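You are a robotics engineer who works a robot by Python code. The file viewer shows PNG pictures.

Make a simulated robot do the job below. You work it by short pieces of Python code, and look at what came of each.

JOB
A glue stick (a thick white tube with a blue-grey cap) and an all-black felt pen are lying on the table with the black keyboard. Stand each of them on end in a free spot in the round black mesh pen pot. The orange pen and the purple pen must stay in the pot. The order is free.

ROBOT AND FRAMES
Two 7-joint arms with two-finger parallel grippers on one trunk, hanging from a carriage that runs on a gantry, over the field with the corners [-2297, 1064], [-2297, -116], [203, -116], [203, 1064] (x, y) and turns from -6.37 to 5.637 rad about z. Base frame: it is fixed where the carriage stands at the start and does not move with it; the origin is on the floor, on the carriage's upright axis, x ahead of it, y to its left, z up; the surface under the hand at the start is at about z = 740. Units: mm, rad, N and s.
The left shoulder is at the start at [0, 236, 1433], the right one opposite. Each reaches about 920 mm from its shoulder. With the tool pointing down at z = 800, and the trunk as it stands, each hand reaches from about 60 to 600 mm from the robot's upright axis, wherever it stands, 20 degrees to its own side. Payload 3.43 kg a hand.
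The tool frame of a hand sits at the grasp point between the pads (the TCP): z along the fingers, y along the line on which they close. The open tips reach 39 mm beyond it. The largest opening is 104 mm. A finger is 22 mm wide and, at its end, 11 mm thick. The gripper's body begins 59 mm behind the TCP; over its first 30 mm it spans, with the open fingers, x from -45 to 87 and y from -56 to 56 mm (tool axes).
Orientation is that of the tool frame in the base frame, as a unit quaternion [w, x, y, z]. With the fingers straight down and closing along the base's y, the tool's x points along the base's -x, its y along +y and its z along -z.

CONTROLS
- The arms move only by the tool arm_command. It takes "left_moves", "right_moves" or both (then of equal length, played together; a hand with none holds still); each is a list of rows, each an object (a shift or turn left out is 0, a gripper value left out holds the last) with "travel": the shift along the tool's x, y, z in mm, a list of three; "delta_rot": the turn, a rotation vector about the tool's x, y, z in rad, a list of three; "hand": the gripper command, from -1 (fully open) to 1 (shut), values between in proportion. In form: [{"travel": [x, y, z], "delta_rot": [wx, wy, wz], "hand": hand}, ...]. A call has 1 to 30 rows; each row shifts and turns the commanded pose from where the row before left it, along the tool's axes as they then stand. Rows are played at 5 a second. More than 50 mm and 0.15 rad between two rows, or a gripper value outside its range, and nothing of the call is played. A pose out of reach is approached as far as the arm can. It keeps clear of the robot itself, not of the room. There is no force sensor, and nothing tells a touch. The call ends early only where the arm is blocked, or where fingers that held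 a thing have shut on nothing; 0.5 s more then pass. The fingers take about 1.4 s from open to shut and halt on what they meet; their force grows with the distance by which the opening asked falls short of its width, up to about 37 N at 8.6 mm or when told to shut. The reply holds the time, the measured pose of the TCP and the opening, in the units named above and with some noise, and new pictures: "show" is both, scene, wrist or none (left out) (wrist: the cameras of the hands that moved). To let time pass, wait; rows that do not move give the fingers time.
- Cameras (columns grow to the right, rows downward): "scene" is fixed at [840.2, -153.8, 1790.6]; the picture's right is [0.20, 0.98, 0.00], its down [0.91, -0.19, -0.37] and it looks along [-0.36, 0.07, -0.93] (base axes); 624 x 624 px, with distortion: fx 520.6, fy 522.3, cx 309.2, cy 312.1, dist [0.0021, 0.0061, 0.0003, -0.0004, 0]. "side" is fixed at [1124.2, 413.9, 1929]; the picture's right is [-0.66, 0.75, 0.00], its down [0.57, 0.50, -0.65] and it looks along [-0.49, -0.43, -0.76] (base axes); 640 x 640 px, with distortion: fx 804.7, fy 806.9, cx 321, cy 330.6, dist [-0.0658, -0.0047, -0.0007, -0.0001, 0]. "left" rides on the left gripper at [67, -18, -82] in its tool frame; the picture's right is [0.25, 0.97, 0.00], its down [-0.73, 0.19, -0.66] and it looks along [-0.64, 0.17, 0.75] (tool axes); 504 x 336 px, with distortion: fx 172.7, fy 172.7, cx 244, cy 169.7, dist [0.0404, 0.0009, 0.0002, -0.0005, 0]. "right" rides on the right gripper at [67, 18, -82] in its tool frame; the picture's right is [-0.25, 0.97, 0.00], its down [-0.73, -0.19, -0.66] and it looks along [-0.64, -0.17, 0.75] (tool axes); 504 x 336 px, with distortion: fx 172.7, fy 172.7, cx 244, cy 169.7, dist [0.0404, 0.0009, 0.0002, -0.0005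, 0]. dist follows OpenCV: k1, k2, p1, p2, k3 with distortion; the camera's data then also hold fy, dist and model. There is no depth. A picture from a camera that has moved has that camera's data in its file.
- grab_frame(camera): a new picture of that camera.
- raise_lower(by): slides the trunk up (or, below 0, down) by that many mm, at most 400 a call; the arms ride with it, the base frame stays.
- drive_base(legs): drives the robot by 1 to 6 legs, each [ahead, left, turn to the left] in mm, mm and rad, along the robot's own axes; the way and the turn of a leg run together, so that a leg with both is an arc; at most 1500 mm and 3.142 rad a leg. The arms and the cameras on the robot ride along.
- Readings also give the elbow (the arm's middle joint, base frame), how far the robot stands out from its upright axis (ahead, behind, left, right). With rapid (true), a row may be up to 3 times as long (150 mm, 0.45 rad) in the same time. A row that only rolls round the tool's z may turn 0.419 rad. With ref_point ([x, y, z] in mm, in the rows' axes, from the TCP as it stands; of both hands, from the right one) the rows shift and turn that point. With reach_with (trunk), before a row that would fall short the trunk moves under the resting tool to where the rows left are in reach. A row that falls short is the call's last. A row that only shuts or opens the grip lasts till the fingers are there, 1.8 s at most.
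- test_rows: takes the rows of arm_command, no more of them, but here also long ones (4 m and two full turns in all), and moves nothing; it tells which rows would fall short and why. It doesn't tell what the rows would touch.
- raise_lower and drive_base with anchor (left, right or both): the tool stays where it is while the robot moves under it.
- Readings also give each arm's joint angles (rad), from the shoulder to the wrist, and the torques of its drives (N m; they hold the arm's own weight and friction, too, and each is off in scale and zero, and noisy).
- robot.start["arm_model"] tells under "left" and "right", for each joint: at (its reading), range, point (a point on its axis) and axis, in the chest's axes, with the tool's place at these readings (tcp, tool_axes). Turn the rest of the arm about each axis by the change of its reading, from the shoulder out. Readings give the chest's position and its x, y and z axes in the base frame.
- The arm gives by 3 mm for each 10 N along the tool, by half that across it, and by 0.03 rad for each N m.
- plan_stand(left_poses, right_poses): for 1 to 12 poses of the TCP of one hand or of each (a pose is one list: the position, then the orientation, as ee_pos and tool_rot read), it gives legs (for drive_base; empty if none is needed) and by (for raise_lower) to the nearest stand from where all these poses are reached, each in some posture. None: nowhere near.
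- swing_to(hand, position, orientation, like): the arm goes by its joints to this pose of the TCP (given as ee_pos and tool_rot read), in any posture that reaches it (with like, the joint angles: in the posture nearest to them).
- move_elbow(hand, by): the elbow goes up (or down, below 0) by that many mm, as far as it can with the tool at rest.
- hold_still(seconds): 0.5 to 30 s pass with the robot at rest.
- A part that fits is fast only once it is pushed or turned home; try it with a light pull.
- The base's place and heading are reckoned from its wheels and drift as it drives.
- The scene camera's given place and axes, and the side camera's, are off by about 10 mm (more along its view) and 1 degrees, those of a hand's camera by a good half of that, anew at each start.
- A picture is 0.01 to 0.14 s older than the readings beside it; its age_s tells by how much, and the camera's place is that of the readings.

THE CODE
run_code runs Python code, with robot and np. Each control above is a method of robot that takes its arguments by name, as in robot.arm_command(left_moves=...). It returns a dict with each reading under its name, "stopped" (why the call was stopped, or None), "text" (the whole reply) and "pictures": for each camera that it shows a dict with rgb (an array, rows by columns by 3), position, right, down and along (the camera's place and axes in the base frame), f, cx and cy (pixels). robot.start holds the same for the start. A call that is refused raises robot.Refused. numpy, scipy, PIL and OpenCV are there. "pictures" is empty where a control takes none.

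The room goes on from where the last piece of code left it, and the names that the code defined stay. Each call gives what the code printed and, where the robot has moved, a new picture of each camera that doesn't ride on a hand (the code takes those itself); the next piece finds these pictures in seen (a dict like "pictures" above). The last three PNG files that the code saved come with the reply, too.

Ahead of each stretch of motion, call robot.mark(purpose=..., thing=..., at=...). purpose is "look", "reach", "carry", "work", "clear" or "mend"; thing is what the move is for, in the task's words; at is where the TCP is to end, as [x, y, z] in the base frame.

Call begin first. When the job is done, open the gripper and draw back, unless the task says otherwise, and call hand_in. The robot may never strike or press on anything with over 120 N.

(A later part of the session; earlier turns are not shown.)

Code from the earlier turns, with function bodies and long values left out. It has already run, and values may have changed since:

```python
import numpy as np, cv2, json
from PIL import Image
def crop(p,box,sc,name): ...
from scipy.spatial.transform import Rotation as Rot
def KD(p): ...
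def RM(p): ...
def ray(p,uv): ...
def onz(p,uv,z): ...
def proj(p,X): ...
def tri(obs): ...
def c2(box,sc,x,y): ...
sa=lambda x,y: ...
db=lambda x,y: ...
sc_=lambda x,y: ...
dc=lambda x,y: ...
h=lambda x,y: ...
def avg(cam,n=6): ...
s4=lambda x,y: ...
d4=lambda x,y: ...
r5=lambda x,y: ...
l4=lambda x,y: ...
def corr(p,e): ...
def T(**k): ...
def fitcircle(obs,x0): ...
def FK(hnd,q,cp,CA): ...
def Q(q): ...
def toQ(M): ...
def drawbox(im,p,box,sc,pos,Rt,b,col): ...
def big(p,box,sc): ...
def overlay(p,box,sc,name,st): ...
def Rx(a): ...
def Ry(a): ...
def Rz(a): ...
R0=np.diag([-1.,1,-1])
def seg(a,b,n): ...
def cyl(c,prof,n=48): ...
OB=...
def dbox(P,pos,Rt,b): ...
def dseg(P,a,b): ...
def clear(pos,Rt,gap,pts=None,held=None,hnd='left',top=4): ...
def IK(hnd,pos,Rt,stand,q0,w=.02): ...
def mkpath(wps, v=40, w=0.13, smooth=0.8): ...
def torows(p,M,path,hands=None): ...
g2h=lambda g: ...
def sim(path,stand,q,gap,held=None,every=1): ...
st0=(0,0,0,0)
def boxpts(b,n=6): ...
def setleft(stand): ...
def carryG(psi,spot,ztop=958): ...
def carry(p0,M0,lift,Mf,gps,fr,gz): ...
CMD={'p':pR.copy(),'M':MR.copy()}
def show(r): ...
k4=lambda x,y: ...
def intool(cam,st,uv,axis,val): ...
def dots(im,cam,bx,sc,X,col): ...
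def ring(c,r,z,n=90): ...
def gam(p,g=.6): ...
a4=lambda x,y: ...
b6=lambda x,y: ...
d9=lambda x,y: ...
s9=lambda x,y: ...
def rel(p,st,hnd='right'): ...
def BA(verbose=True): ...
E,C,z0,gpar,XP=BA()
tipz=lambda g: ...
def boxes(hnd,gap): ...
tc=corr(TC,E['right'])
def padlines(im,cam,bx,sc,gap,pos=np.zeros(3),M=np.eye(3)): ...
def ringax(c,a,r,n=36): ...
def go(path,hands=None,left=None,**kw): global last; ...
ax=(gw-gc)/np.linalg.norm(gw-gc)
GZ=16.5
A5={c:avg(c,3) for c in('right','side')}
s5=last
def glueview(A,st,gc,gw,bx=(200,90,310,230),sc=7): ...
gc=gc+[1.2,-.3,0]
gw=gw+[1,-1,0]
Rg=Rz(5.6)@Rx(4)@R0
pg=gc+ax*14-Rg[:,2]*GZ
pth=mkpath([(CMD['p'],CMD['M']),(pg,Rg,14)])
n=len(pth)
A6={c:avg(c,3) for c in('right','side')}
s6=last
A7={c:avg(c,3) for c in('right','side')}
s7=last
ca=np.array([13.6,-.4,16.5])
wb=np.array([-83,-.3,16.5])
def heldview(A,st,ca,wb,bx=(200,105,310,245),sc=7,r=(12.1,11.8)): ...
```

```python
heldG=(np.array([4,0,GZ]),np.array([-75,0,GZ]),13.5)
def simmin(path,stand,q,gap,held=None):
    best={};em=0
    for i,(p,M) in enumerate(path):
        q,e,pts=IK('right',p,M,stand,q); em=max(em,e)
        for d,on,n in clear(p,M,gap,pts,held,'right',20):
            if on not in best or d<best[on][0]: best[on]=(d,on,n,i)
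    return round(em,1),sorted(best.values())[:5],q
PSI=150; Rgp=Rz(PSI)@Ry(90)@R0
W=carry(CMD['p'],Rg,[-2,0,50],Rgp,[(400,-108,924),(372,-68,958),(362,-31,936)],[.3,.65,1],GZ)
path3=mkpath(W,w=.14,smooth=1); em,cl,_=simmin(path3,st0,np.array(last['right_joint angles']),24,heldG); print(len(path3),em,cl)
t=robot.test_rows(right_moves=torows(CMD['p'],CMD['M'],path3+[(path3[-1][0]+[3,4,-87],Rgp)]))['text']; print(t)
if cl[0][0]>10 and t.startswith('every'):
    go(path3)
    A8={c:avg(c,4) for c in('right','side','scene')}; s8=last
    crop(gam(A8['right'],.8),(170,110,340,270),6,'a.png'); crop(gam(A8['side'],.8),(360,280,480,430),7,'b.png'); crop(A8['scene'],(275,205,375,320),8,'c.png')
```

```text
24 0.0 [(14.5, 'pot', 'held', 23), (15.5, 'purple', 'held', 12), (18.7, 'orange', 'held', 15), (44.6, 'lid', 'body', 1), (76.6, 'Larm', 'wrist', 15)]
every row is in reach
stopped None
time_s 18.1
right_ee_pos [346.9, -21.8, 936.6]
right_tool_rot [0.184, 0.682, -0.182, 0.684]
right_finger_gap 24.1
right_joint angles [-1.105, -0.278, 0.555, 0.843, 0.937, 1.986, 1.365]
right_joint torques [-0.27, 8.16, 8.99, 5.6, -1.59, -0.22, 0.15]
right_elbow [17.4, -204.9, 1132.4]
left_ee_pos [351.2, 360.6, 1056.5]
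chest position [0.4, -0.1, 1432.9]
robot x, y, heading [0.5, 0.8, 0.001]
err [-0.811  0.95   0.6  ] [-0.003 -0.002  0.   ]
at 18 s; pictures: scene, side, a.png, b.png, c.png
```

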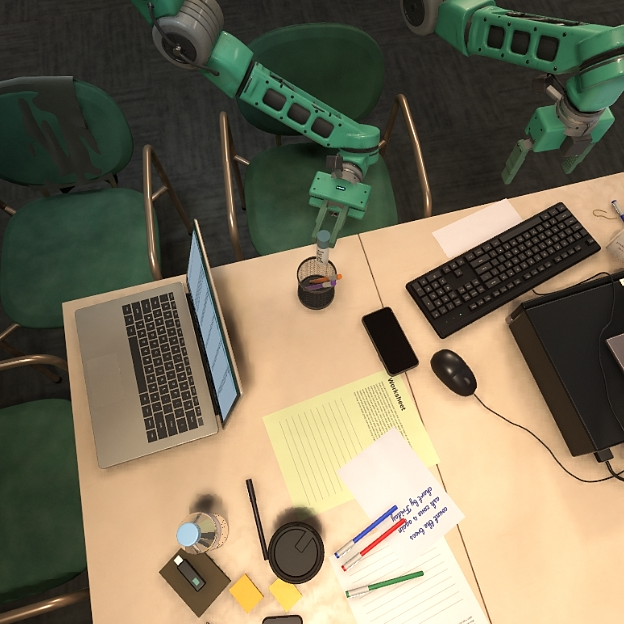

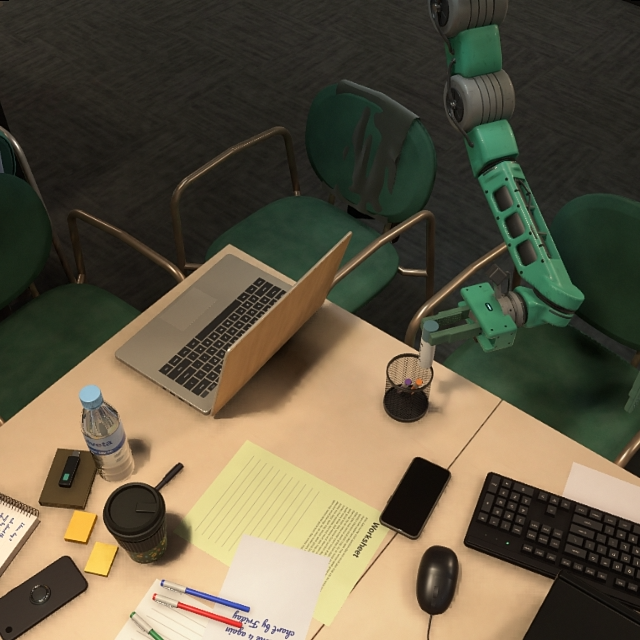

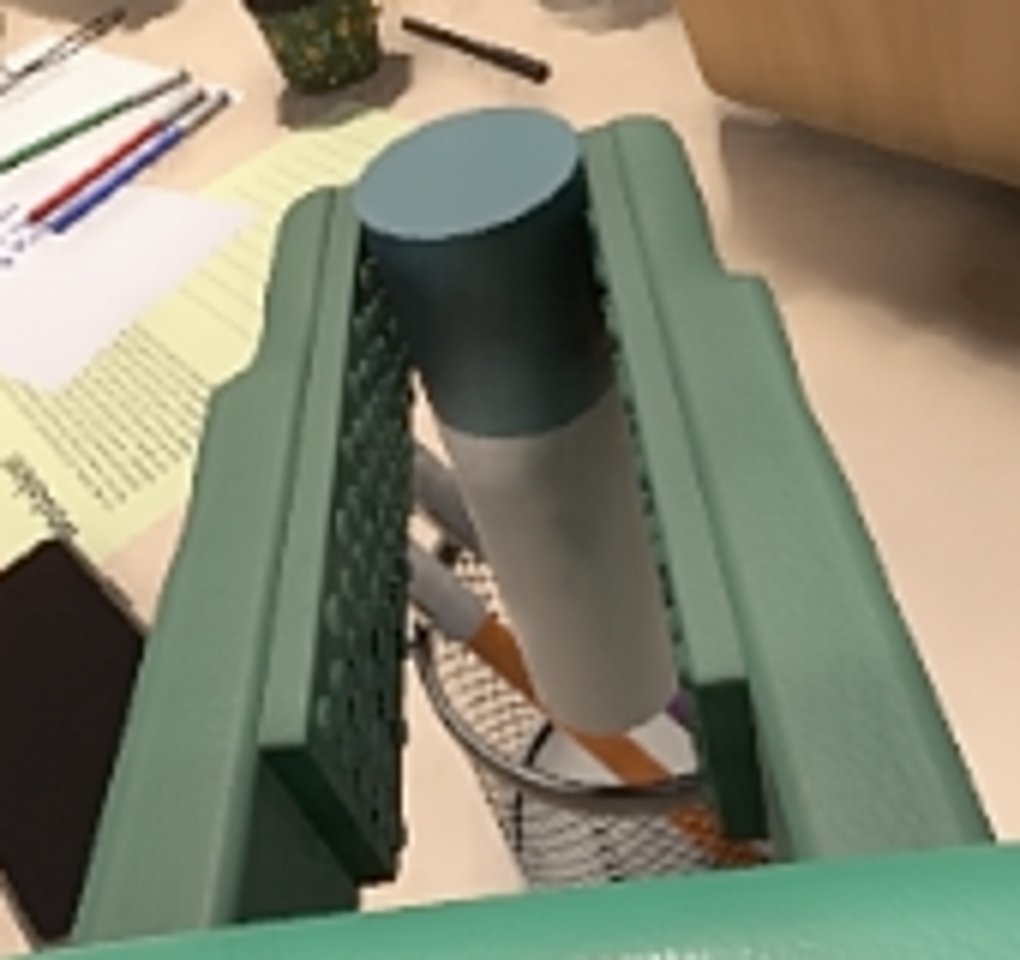

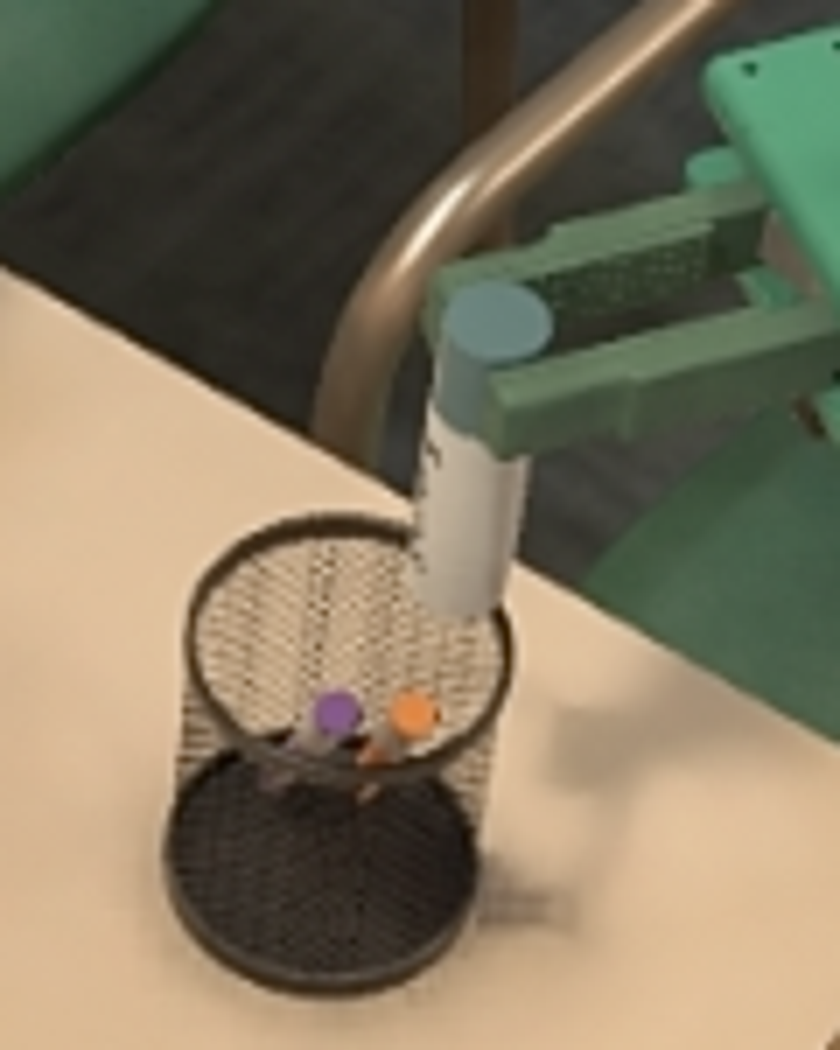

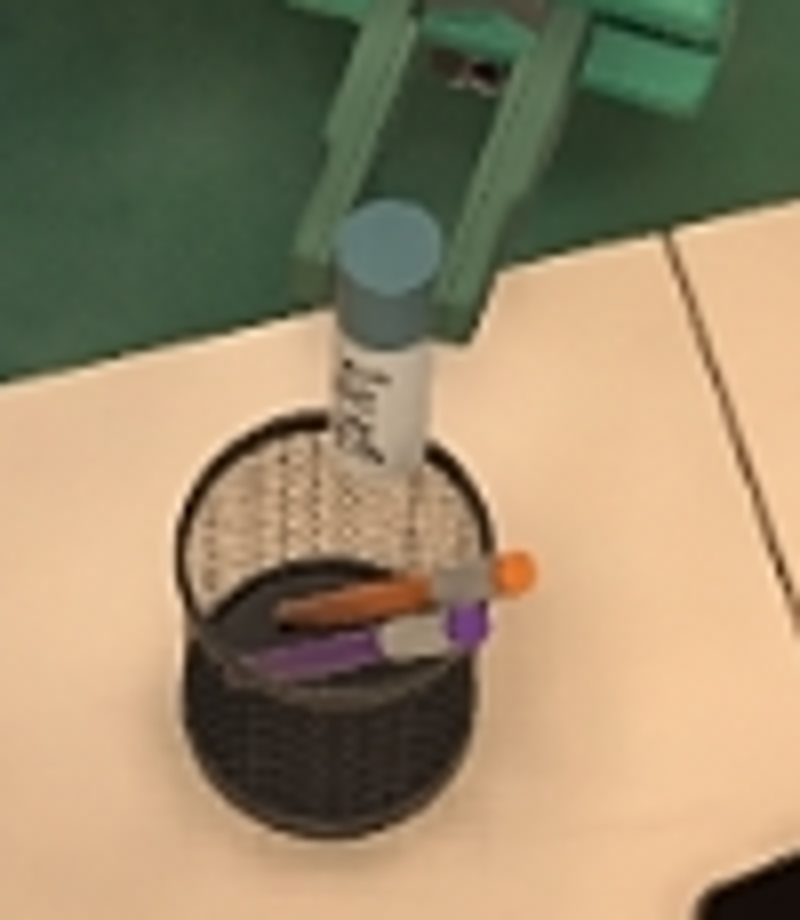

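```python
M8=Q(s8['right_tool_rot']); p8=np.array(s8['right_ee_pos']); top=p8+M8@ca; bot=p8+M8@wb; print(top,bot)
print('top seen',tri([(C['scene'],c2((275,205),8,389,247)),(C['side'],c2((360,280),7,498,321))]))
print('rim',fitcircle([(C['scene'],sa(*u)) for u in[(335,310),(468,191),(602,300),(468,437)]]+[(C['side'],db(*u)) for u in[(523,250),(650,149),(795,260),(670,363)]]+[(C['right'],r5(*u)) for u in[(680,108),(747,180),(492,300),(570,376),(550,167)]],[382,-46,835,38]))
pc=np.array([382.5,-45.6])
def potview(cam,bx,sc,extra=()):
    im=big(gam(cam,.7),bx,sc)
    dots(im,cam,bx,sc,ring(pc,38,836.3),(255,0,0)); dots(im,cam,bx,sc,ring(pc,40.7,836.3),(0,255,0)); dots(im,cam,bx,sc,ring(pc,40.7,741.5),(0,255,255))
    for k in('orange','purple'): dots(im,cam,bx,sc,seg(XP[k+' bottom'],XP[k+' top'],25),(0,0,255))
    for X in extra: dots(im,cam,bx,sc,X,(255,255,0))
    return Image.fromarray(im)
ex=[ringax(top,bot-top,12.1),ringax(bot,bot-top,11.8)]
potview(corr(A8['right'],E['right']),(220,170,310,265),11,ex).save('a.png')
potview(corr(A8['side'],E['side']),(375,315,450,430),10,ex).save('b.png')
potview(corr(A8['scene'],E['scene']),(290,225,350,315),12,ex).save('c.png')
```

```text
[361.362 -29.656 950.256] [361.506 -30.077 853.657]
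top seen (array([361.145, -30.356, 949.436]), [0.0, 0.0])
rim (array([382.701, -45.655, 834.779,  39.499]), array([-0.6,  0.2,  0.1,  0.3, -0. ,  0. , -0.3, -0.3, -0. , -0.1, -0.3,  0.3,  0.7]))
at 18 s; pictures: a.png, b.png, c.png
```

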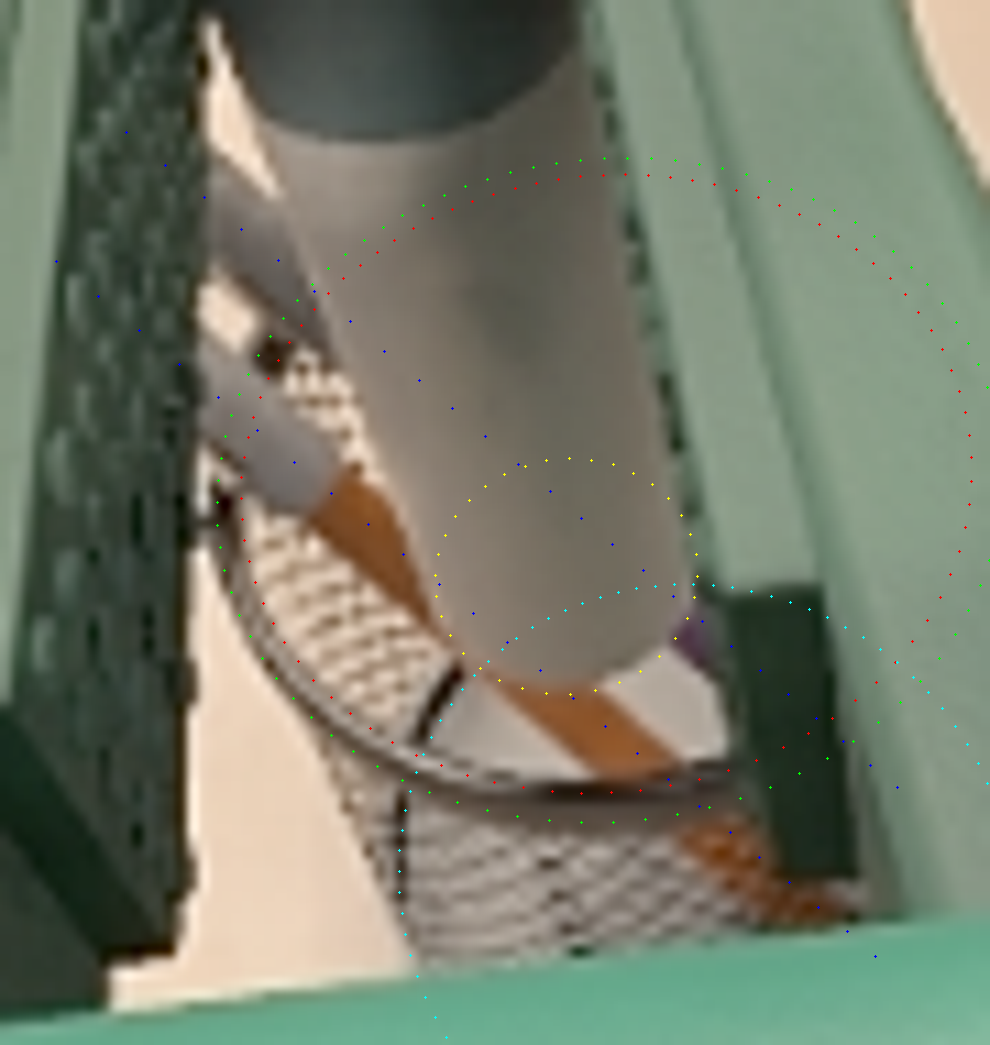

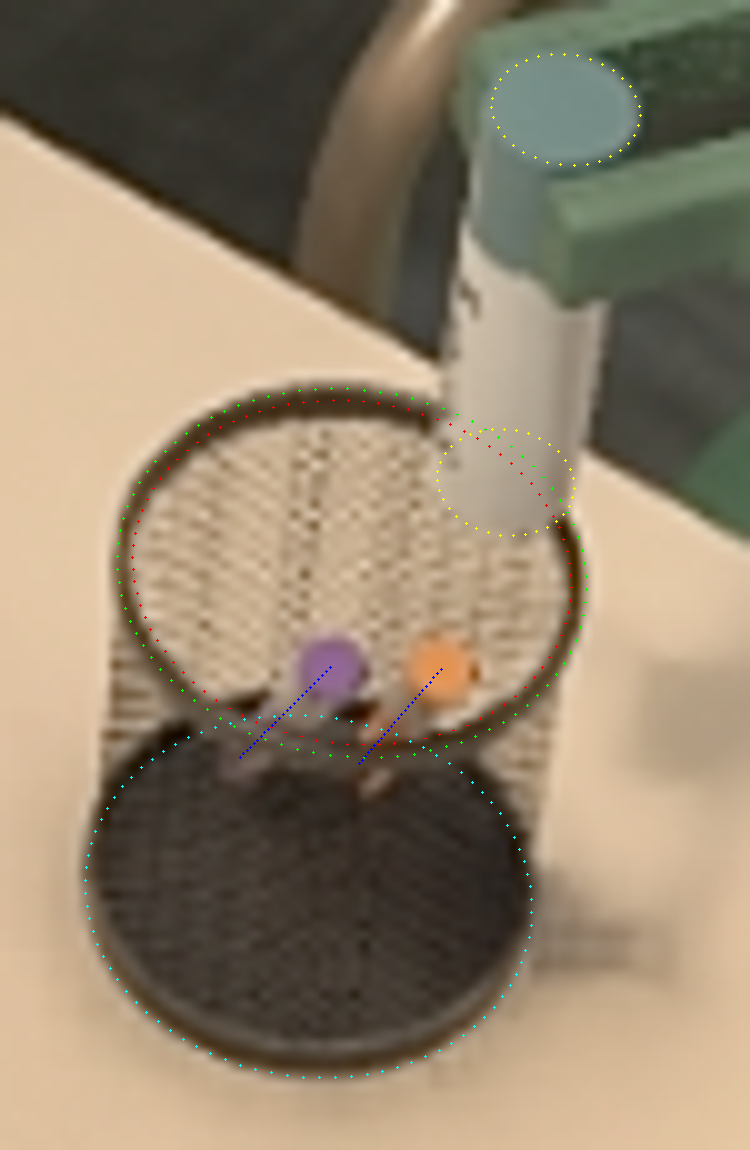

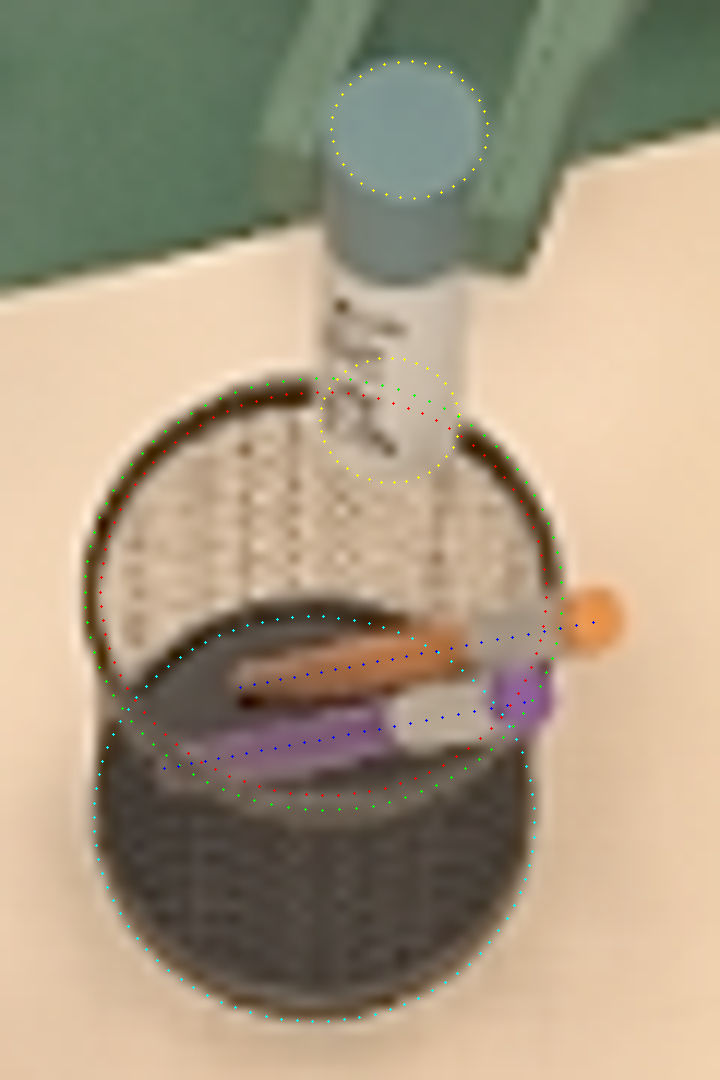

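```python
CMD['p']=CMD['p']+[-.8,.6,.3]; CMD['M']=Rot.from_rotvec([-.002,-.002,0]).as_matrix()@CMD['M']
U=np.array([.765,.644,0]); N=np.array([-.644,.765,0]); PC=np.array([382.5,-45.6,0])
def at(u,n,z): return PC+u*U+n*N+[0,0,z]
Rt=Rot.from_rotvec(U*np.radians(1.3)).as_matrix()@Rgp
print('top lean n',(Rt@(ca-wb))@N,(Rt@(ca-wb))@U)
W=[(CMD['p'],CMD['M']),(at(-3,20.5,843)-Rgp@wb,Rgp,8),(at(-2,21.5,828)-Rt@wb,Rt,10),(at(0,25.1,810)-Rt@wb,Rt,9),(at(0,26,768)-Rt@wb,Rt,8)]
pth=mkpath(W,smooth=.6); print(len(pth),simmin(pth,st0,np.array(last['right_joint angles']),24)[:2],clear(*pth[-1],31,None,None,'right'))
robot.mark(purpose='carry',thing='glue stick',at=[float(x) for x in pth[-1][0]])
go(pth)
A9={c:avg(c,3) for c in('right','side','scene')}; s9_=last
M9=Q(last['right_tool_rot']); p9=np.array(last['right_ee_pos']); top=p9+M9@ca; bot=p9+M9@wb; print(top,bot)
ex=[ringax(top,bot-top,12.1),ringax(bot,bot-top,11.8)]
potview(corr(A9['right'],E['right']),(150,70,350,260),5,ex).save('a.png')
potview(corr(A9['side'],E['side']),(375,330,465,430),10,ex).save('b.png')
potview(corr(A9['scene'],E['scene']),(290,235,350,315),12,ex).save('c.png')
```

```text
top lean n -2.157468778867807 0.09402203600372529
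12 (np.float64(0.0), [(1.5, 'pot', 'F+', 11), (10.7, 'orange', 'f-', 11), (28.6, 'purple', 'f-', 11), (107.3, 'kbd', 'body', 11), (148.1, 'Larm', 'wrist', 0)]) [(1.5, 'pot', 'F+'), (9.5, 'orange', 'f-'), (27.3, 'purple', 'f-'), (107.3, 'kbd', 'body')]
stopped None
time_s 20.7
right_ee_pos [352.7, -20.1, 852.0]
right_tool_rot [0.178, 0.691, -0.189, 0.675]
right_finger_gap 24.1
right_joint angles [-1.096, 0.094, 0.255, 0.501, 0.991, 1.939, 1.67]
right_joint torques [-0.42, 10.12, 8.72, 4.56, -1.17, 0.12, 0.16]
right_elbow [48.6, -142.9, 1136.8]
left_ee_pos [351.3, 360.5, 1056.6]
chest position [0.4, -0.2, 1432.9]
robot x, y, heading [0.5, 0.8, 0.001]
err [ 0.168 -0.937  0.672] [ 0.004  0.003 -0.001]
[367.417 -28.303 865.172] [365.647 -26.371 768.607]
at 21 s; pictures: scene, side, a.png, b.png, c.png
```

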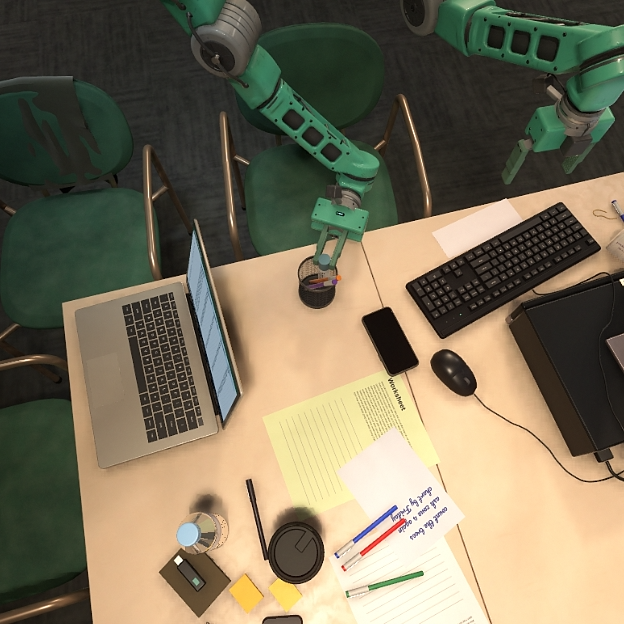

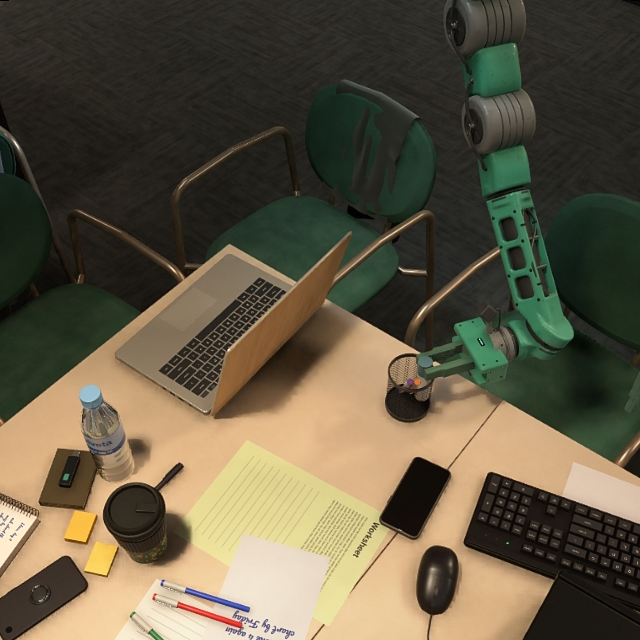

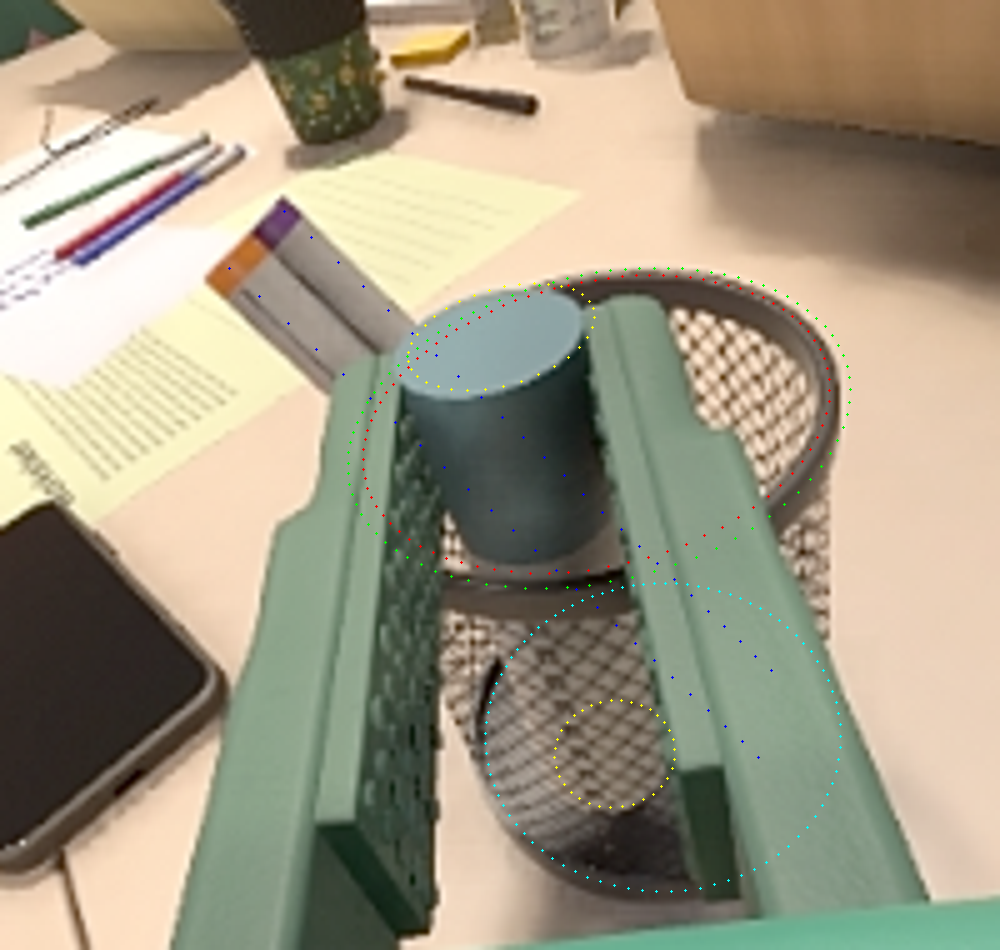

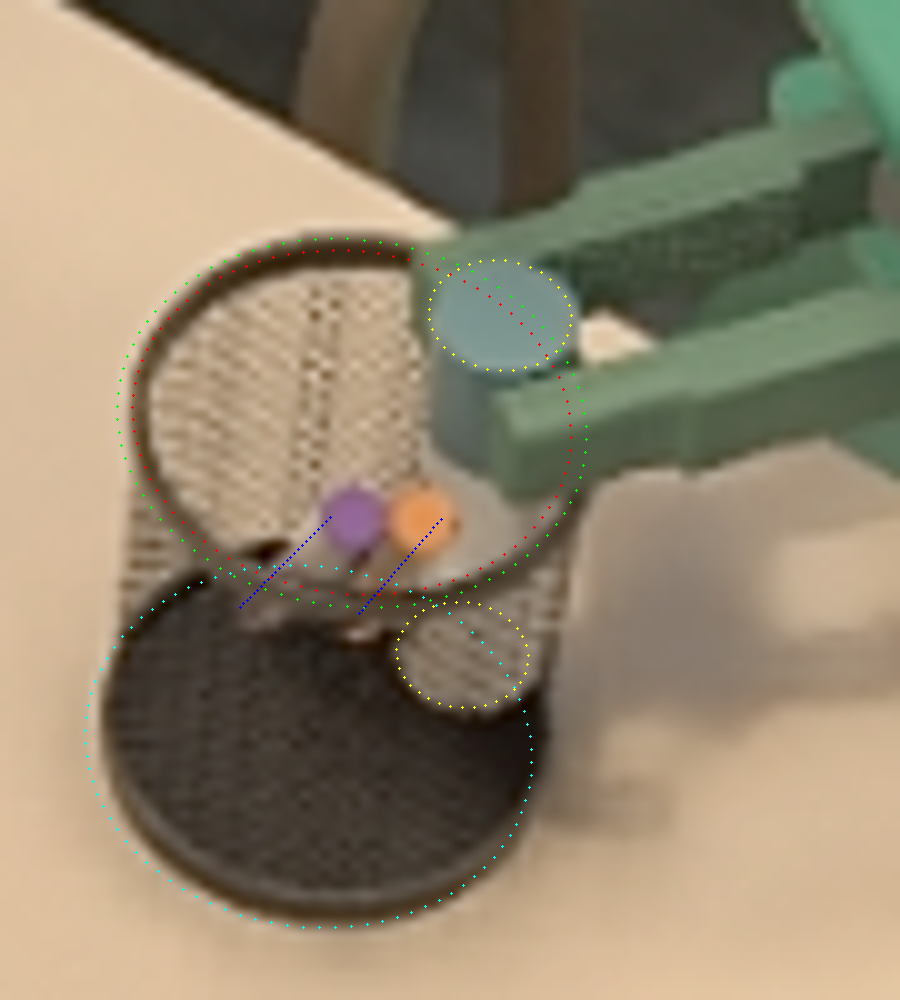

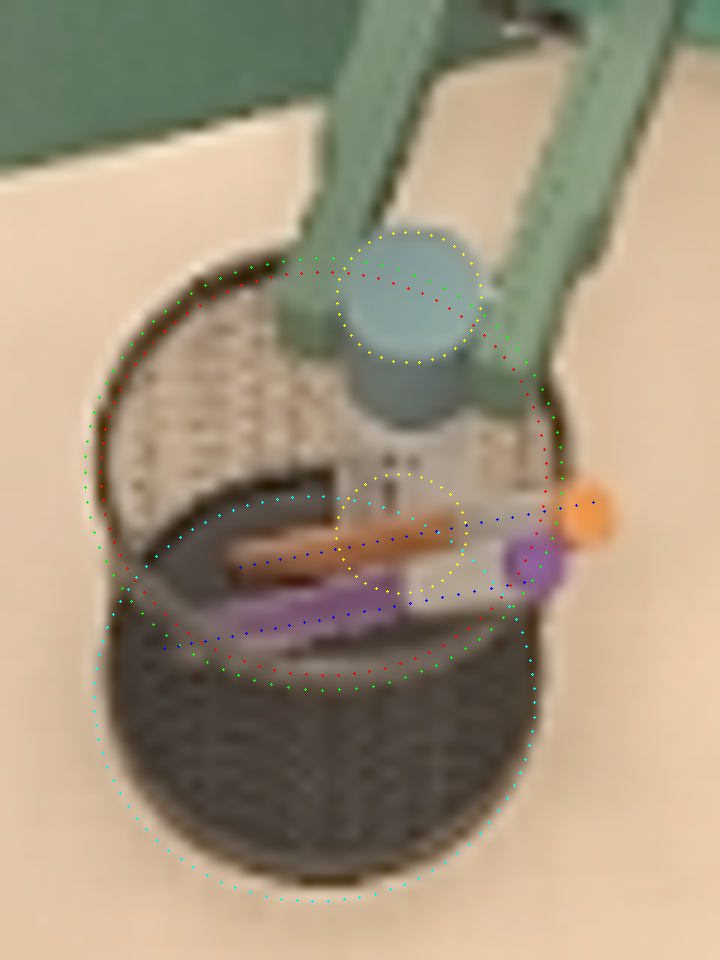

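```python
pcap=XP['pen cap end'].copy(); pend=onz(C['scene'],sc_(533,499),745.8); pax=(pend-pcap)/np.linalg.norm(pend-pcap); pyaw=np.degrees(np.arctan2(pax[1],pax[0])); print(pcap,pend,pyaw,np.linalg.norm(pend-pcap))
print('lid',tri([(C['scene'],(241,394)),(C['side'],(227,350)),(C['right'],r5(252,1062))]),onz(C['side'],d4(290,62),744))
OB['lid']=(np.vstack([seg(a,b,30) for a,b in zip(seg((297,-256.5,978.5),(634,-222.7,977.5),45),seg((300,-322,744),(638,-289,744),45))]),3)
OB['bottle']=(cyl((819,-335.3),[(742,31.5),(890,31.5),(932,15),(952,15)],90),0)
OB['cup']=(cyl((879.5,-183.7),[(742,32),(850,45),(865,47),(872,38)]),1)
im=big(C['side'],(60,370,200,580),5); dots(im,C['side'],(60,370),5,np.vstack([ring((819,-335.3),31.5,z,50) for z in(748,820,880)]),(255,0,0)); Image.fromarray(im).save('a.png')
Lp=avg('left',2); crop(gam(Lp,.7),(0,0,504,336),2,'b.png')
qL=np.array(last['left_joint angles'])
qn=np.array([0.2,0.1,0.2,0.9,2.7,1.4,2.7])
for st in [(200,-110,.5,55),(200,-110,.7,90),(200,-110,.9,115),(200,150,.9,35),(200,230,1.,5),(200,250,.8,-45)]:
    print(st)
    for d,pi,ro,dy in[(16,0,-2,0),(16,0,-2,-5),(16,-3,-2,-3),(24,-2,-2,-5)]:
        M=Rz(pyaw+dy)@Rx(ro)@Ry(pi)@R0; p_=pcap+pax*d-M[:,2]*16.7
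        qq,e,pts=IK('right',p_,M,st,qn); print('  ',(d,pi,ro,dy),qq.round(2),round(e,1),round(np.linalg.norm(pts[5]-pts[1])),[c for c in clear(p_,M,20,pts,None,'right',5) if c[1][0]!='L'][:3])
```

```text
[ 742.149 -253.292  746.614] [ 886.465 -242.711  745.8  ] 4.193364180548622 144.70560202589215
lid (array([ 632.869, -223.24 ,  977.192]), [0.2, 0.3, 0.2]) [ 635.014 -289.567  744.   ]
(200, -110, 0.5, 55)
   (16, 0, -2, 0) [0.34 0.3  0.07 0.69 2.76 1.25 2.91] 0.0 680 [(15.1, 'bottle', 'body'), (22.5, 'lid', 'fore'), (42.9, 'cup', 'blk')]
   (16, 0, -2, -5) [0.34 0.3  0.07 0.68 2.76 1.25 2.99] 0.0 681 [(17.2, 'bottle', 'body'), (22.9, 'lid', 'fore'), (43.6, 'cup', 'blk')]
   (16, -3, -2, -3) [0.33 0.24 0.09 0.75 2.76 1.21 2.98] 0.0 673 [(15.4, 'lid', 'fore'), (19.3, 'bottle', 'body'), (48.4, 'cup', 'blk')]
   (24, -2, -2, -5) [ 0.34  0.43 -0.22  0.86  2.76  1.23  3.  ] 0.2 681 [(13.6, 'bottle', 'body'), (21.0, 'lid', 'fore'), (40.0, 'cup', 'blk')]
(200, -110, 0.7, 90)
   (16, 0, -2, 0) [0.59 0.23 0.05 0.7  2.79 1.15 2.89] 0.0 681 [(15.1, 'bottle', 'body'), (27.2, 'lid', 'fore'), (42.9, 'cup', 'blk')]
   (16, 0, -2, -5) [0.59 0.24 0.04 0.69 2.79 1.15 2.98] 0.0 681 [(17.2, 'bottle', 'body'), (27.7, 'lid', 'fore'), (43.6, 'cup', 'blk')]
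   (16, -3, -2, -3) [0.58 0.17 0.06 0.76 2.79 1.11 2.96] 0.0 674 [(19.3, 'bottle', 'body'), (19.6, 'lid', 'fore'), (48.4, 'cup', 'blk')]
   (24, -2, -2, -5) [0.58 0.24 0.04 0.7  2.79 1.11 3.  ] 0.0 681 [(13.6, 'bottle', 'body'), (27.3, 'lid', 'fore'), (40.0, 'cup', 'blk')]
(200, -110, 0.9, 115)
   (16, 0, -2, 0) [0.87 0.18 0.03 0.71 2.81 1.07 2.84] 0.0 681 [(15.1, 'bottle', 'body'), (30.4, 'lid', 'fore'), (42.9, 'cup', 'blk')]
   (16, 0, -2, -5) [0.87 0.18 0.03 0.7  2.81 1.07 2.93] 0.0 681 [(17.2, 'bottle', 'body'), (30.9, 'lid', 'fore'), (43.6, 'cup', 'blk')]
   (16, -3, -2, -3) [0.87 0.12 0.05 0.76 2.82 1.02 2.91] 0.0 675 [(19.3, 'bottle', 'body'), (22.3, 'lid', 'fore'), (48.4, 'cup', 'blk')]
   (24, -2, -2, -5) [0.86 0.18 0.02 0.71 2.82 1.03 2.95] 0.0 682 [(13.6, 'bottle', 'body'), (30.6, 'lid', 'fore'), (40.0, 'cup', 'blk')]
(200, 150, 0.9, 35)
   (16, 0, -2, 0) [1.49 0.19 0.16 0.78 2.74 1.32 2.13] 0.0 663 [(15.1, 'bottle', 'body'), (20.9, 'lid', 'fore'), (42.9, 'cup', 'blk')]
   (16, 0, -2, -5) [1.49 0.19 0.16 0.78 2.74 1.32 2.21] 0.0 664 [(17.2, 'bottle', 'body'), (21.3, 'lid', 'fore'), (43.6, 'cup', 'blk')]
   (16, -3, -2, -3) [1.5  0.15 0.17 0.83 2.79 1.28 2.16] 0.0 657 [(13.2, 'lid', 'fore'), (19.3, 'bottle', 'body'), (48.4, 'cup', 'blk')]
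   (24, -2, -2, -5) [1.48 0.19 0.16 0.79 2.77 1.28 2.22] 0.0 664 [(13.6, 'bottle', 'body'), (21.3, 'lid', 'fore'), (40.0, 'cup', 'blk')]
(200, 230, 1.0, 5)
   (16, 0, -2, 0) [1.77 0.37 0.13 0.66 2.74 1.34 1.94] 0.0 679 [(15.1, 'bottle', 'body'), (32.0, 'lid', 'cam'), (42.9, 'cup', 'blk')]
   (16, 0, -2, -5) [1.77 0.37 0.13 0.65 2.74 1.34 2.02] 0.0 679 [(17.2, 'bottle', 'body'), (33.3, 'lid', 'cam'), (43.6, 'cup', 'blk')]
   (16, -3, -2, -3) [1.78 0.32 0.15 0.71 2.79 1.31 1.96] 0.0 673 [(19.3, 'bottle', 'body'), (24.2, 'lid', 'fore'), (48.4, 'cup', 'blk')]
   (24, -2, -2, -5) [1.77 0.37 0.12 0.66 2.77 1.31 2.02] 0.0 679 [(13.6, 'bottle', 'body'), (33.4, 'lid', 'fore'), (40.0, 'cup', 'blk')]
(200, 250, 0.8, -45)
   (16, 0, -2, 0) [1.5  0.26 0.26 0.79 2.67 1.53 1.92] 0.0 654 [(15.1, 'bottle', 'body'), (20.4, 'lid', 'fore'), (42.9, 'cup', 'blk')]
   (16, 0, -2, -5) [1.5  0.26 0.26 0.79 2.66 1.54 2.01] 0.0 654 [(17.2, 'bottle', 'body'), (20.8, 'lid', 'fore'), (43.6, 'cup', 'blk')]
   (16, -3, -2, -3) [1.52 0.22 0.27 0.84 2.71 1.5  1.96] 0.0 647 [(13.1, 'lid', 'fore'), (19.3, 'bottle', 'body'), (48.4, 'cup', 'blk')]
   (24, -2, -2, -5) [1.5  0.26 0.25 0.8  2.7  1.5  2.02] 0.0 654 [(13.6, 'bottle', 'body'), (20.9, 'lid', 'fore'), (40.0, 'cup', 'blk')]
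at 21 s; pictures: a.png, b.png
```

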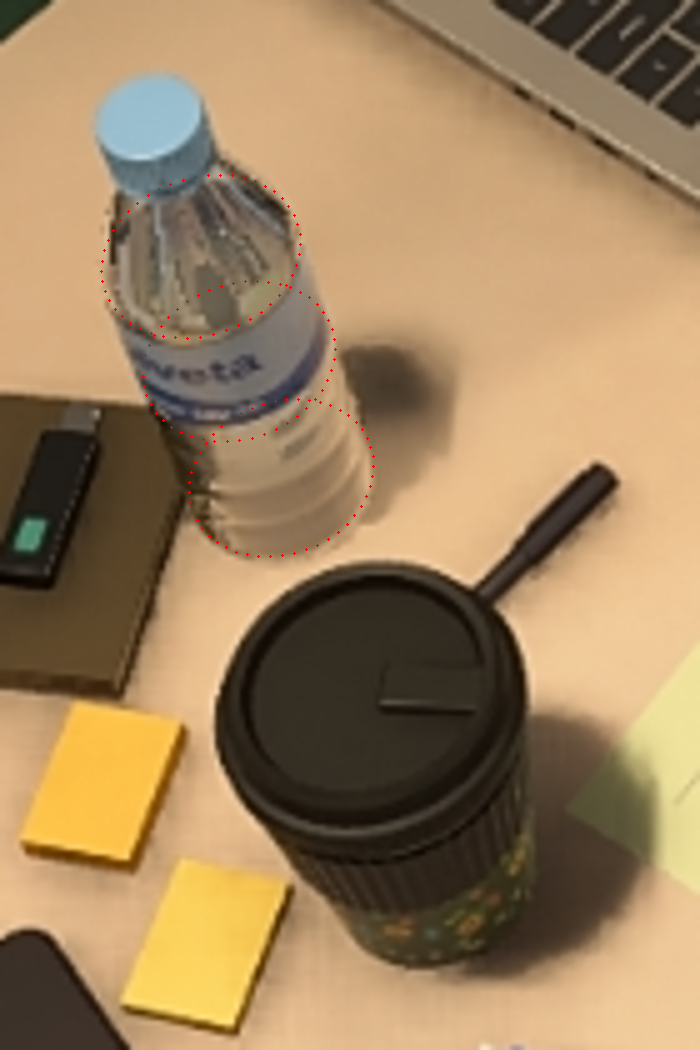

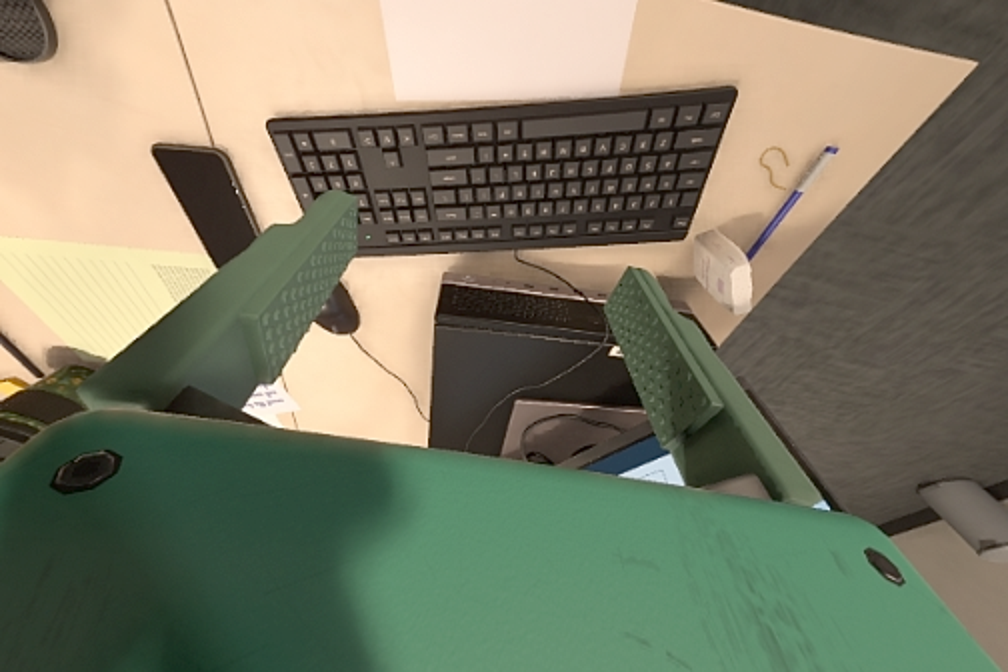

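```python
robot.mark(purpose='clear',thing='glue stick',at=[352.,-20.,927.])
go([(CMD['p'],CMD['M'])],{0:g2h(33)})
if last['right_finger_gap']>30:
    last=robot.raise_lower(by=75); show(last)
A10={c:avg(c,4) for c in('right','side','scene')}; s10=last
crop(gam(A10['right'],.8),(170,110,340,270),6,'a.png'); crop(gam(A10['side'],.7),(375,330,465,430),10,'b.png'); crop(gam(A10['scene'],.8),(290,235,350,315),12,'c.png')
```

```text
stopped None
time_s 21.8
right_ee_pos [352.6, -20.1, 852.0]
right_tool_rot [0.178, 0.691, -0.189, 0.675]
right_finger_gap 33.2
right_joint angles [-1.096, 0.093, 0.257, 0.503, 0.993, 1.939, 1.67]
right_joint torques [0.4, 9.87, 8.01, 4.44, -1.28, 0.14, 0.16]
right_elbow [48.6, -142.9, 1136.8]
left_ee_pos [351.2, 360.5, 1056.5]
chest position [0.4, -0.2, 1432.9]
robot x, y, heading [0.5, 0.8, 0.001]
err [ 0.068 -0.937  0.672] [ 0.004  0.003 -0.001]
stopped None
time_s 23.3
right_ee_pos [352.8, -19.7, 926.6]
right_tool_rot [0.179, 0.691, -0.189, 0.675]
right_finger_gap 33.2
right_joint angles [-1.094, 0.066, 0.332, 0.445, 0.993, 1.936, 1.681]
right_joint torques [0.61, 9.26, 8.61, 4.35, -1.26, 0.17, 0.13]
right_elbow [48.6, -139.1, 1209.6]
left_ee_pos [350.5, 361.0, 1131.9]
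chest position [-0.0, -0.1, 1506.8]
robot x, y, heading [0.5, 0.8, 0.001]
at 23 s; pictures: scene, side, a.png, b.png, c.png
```

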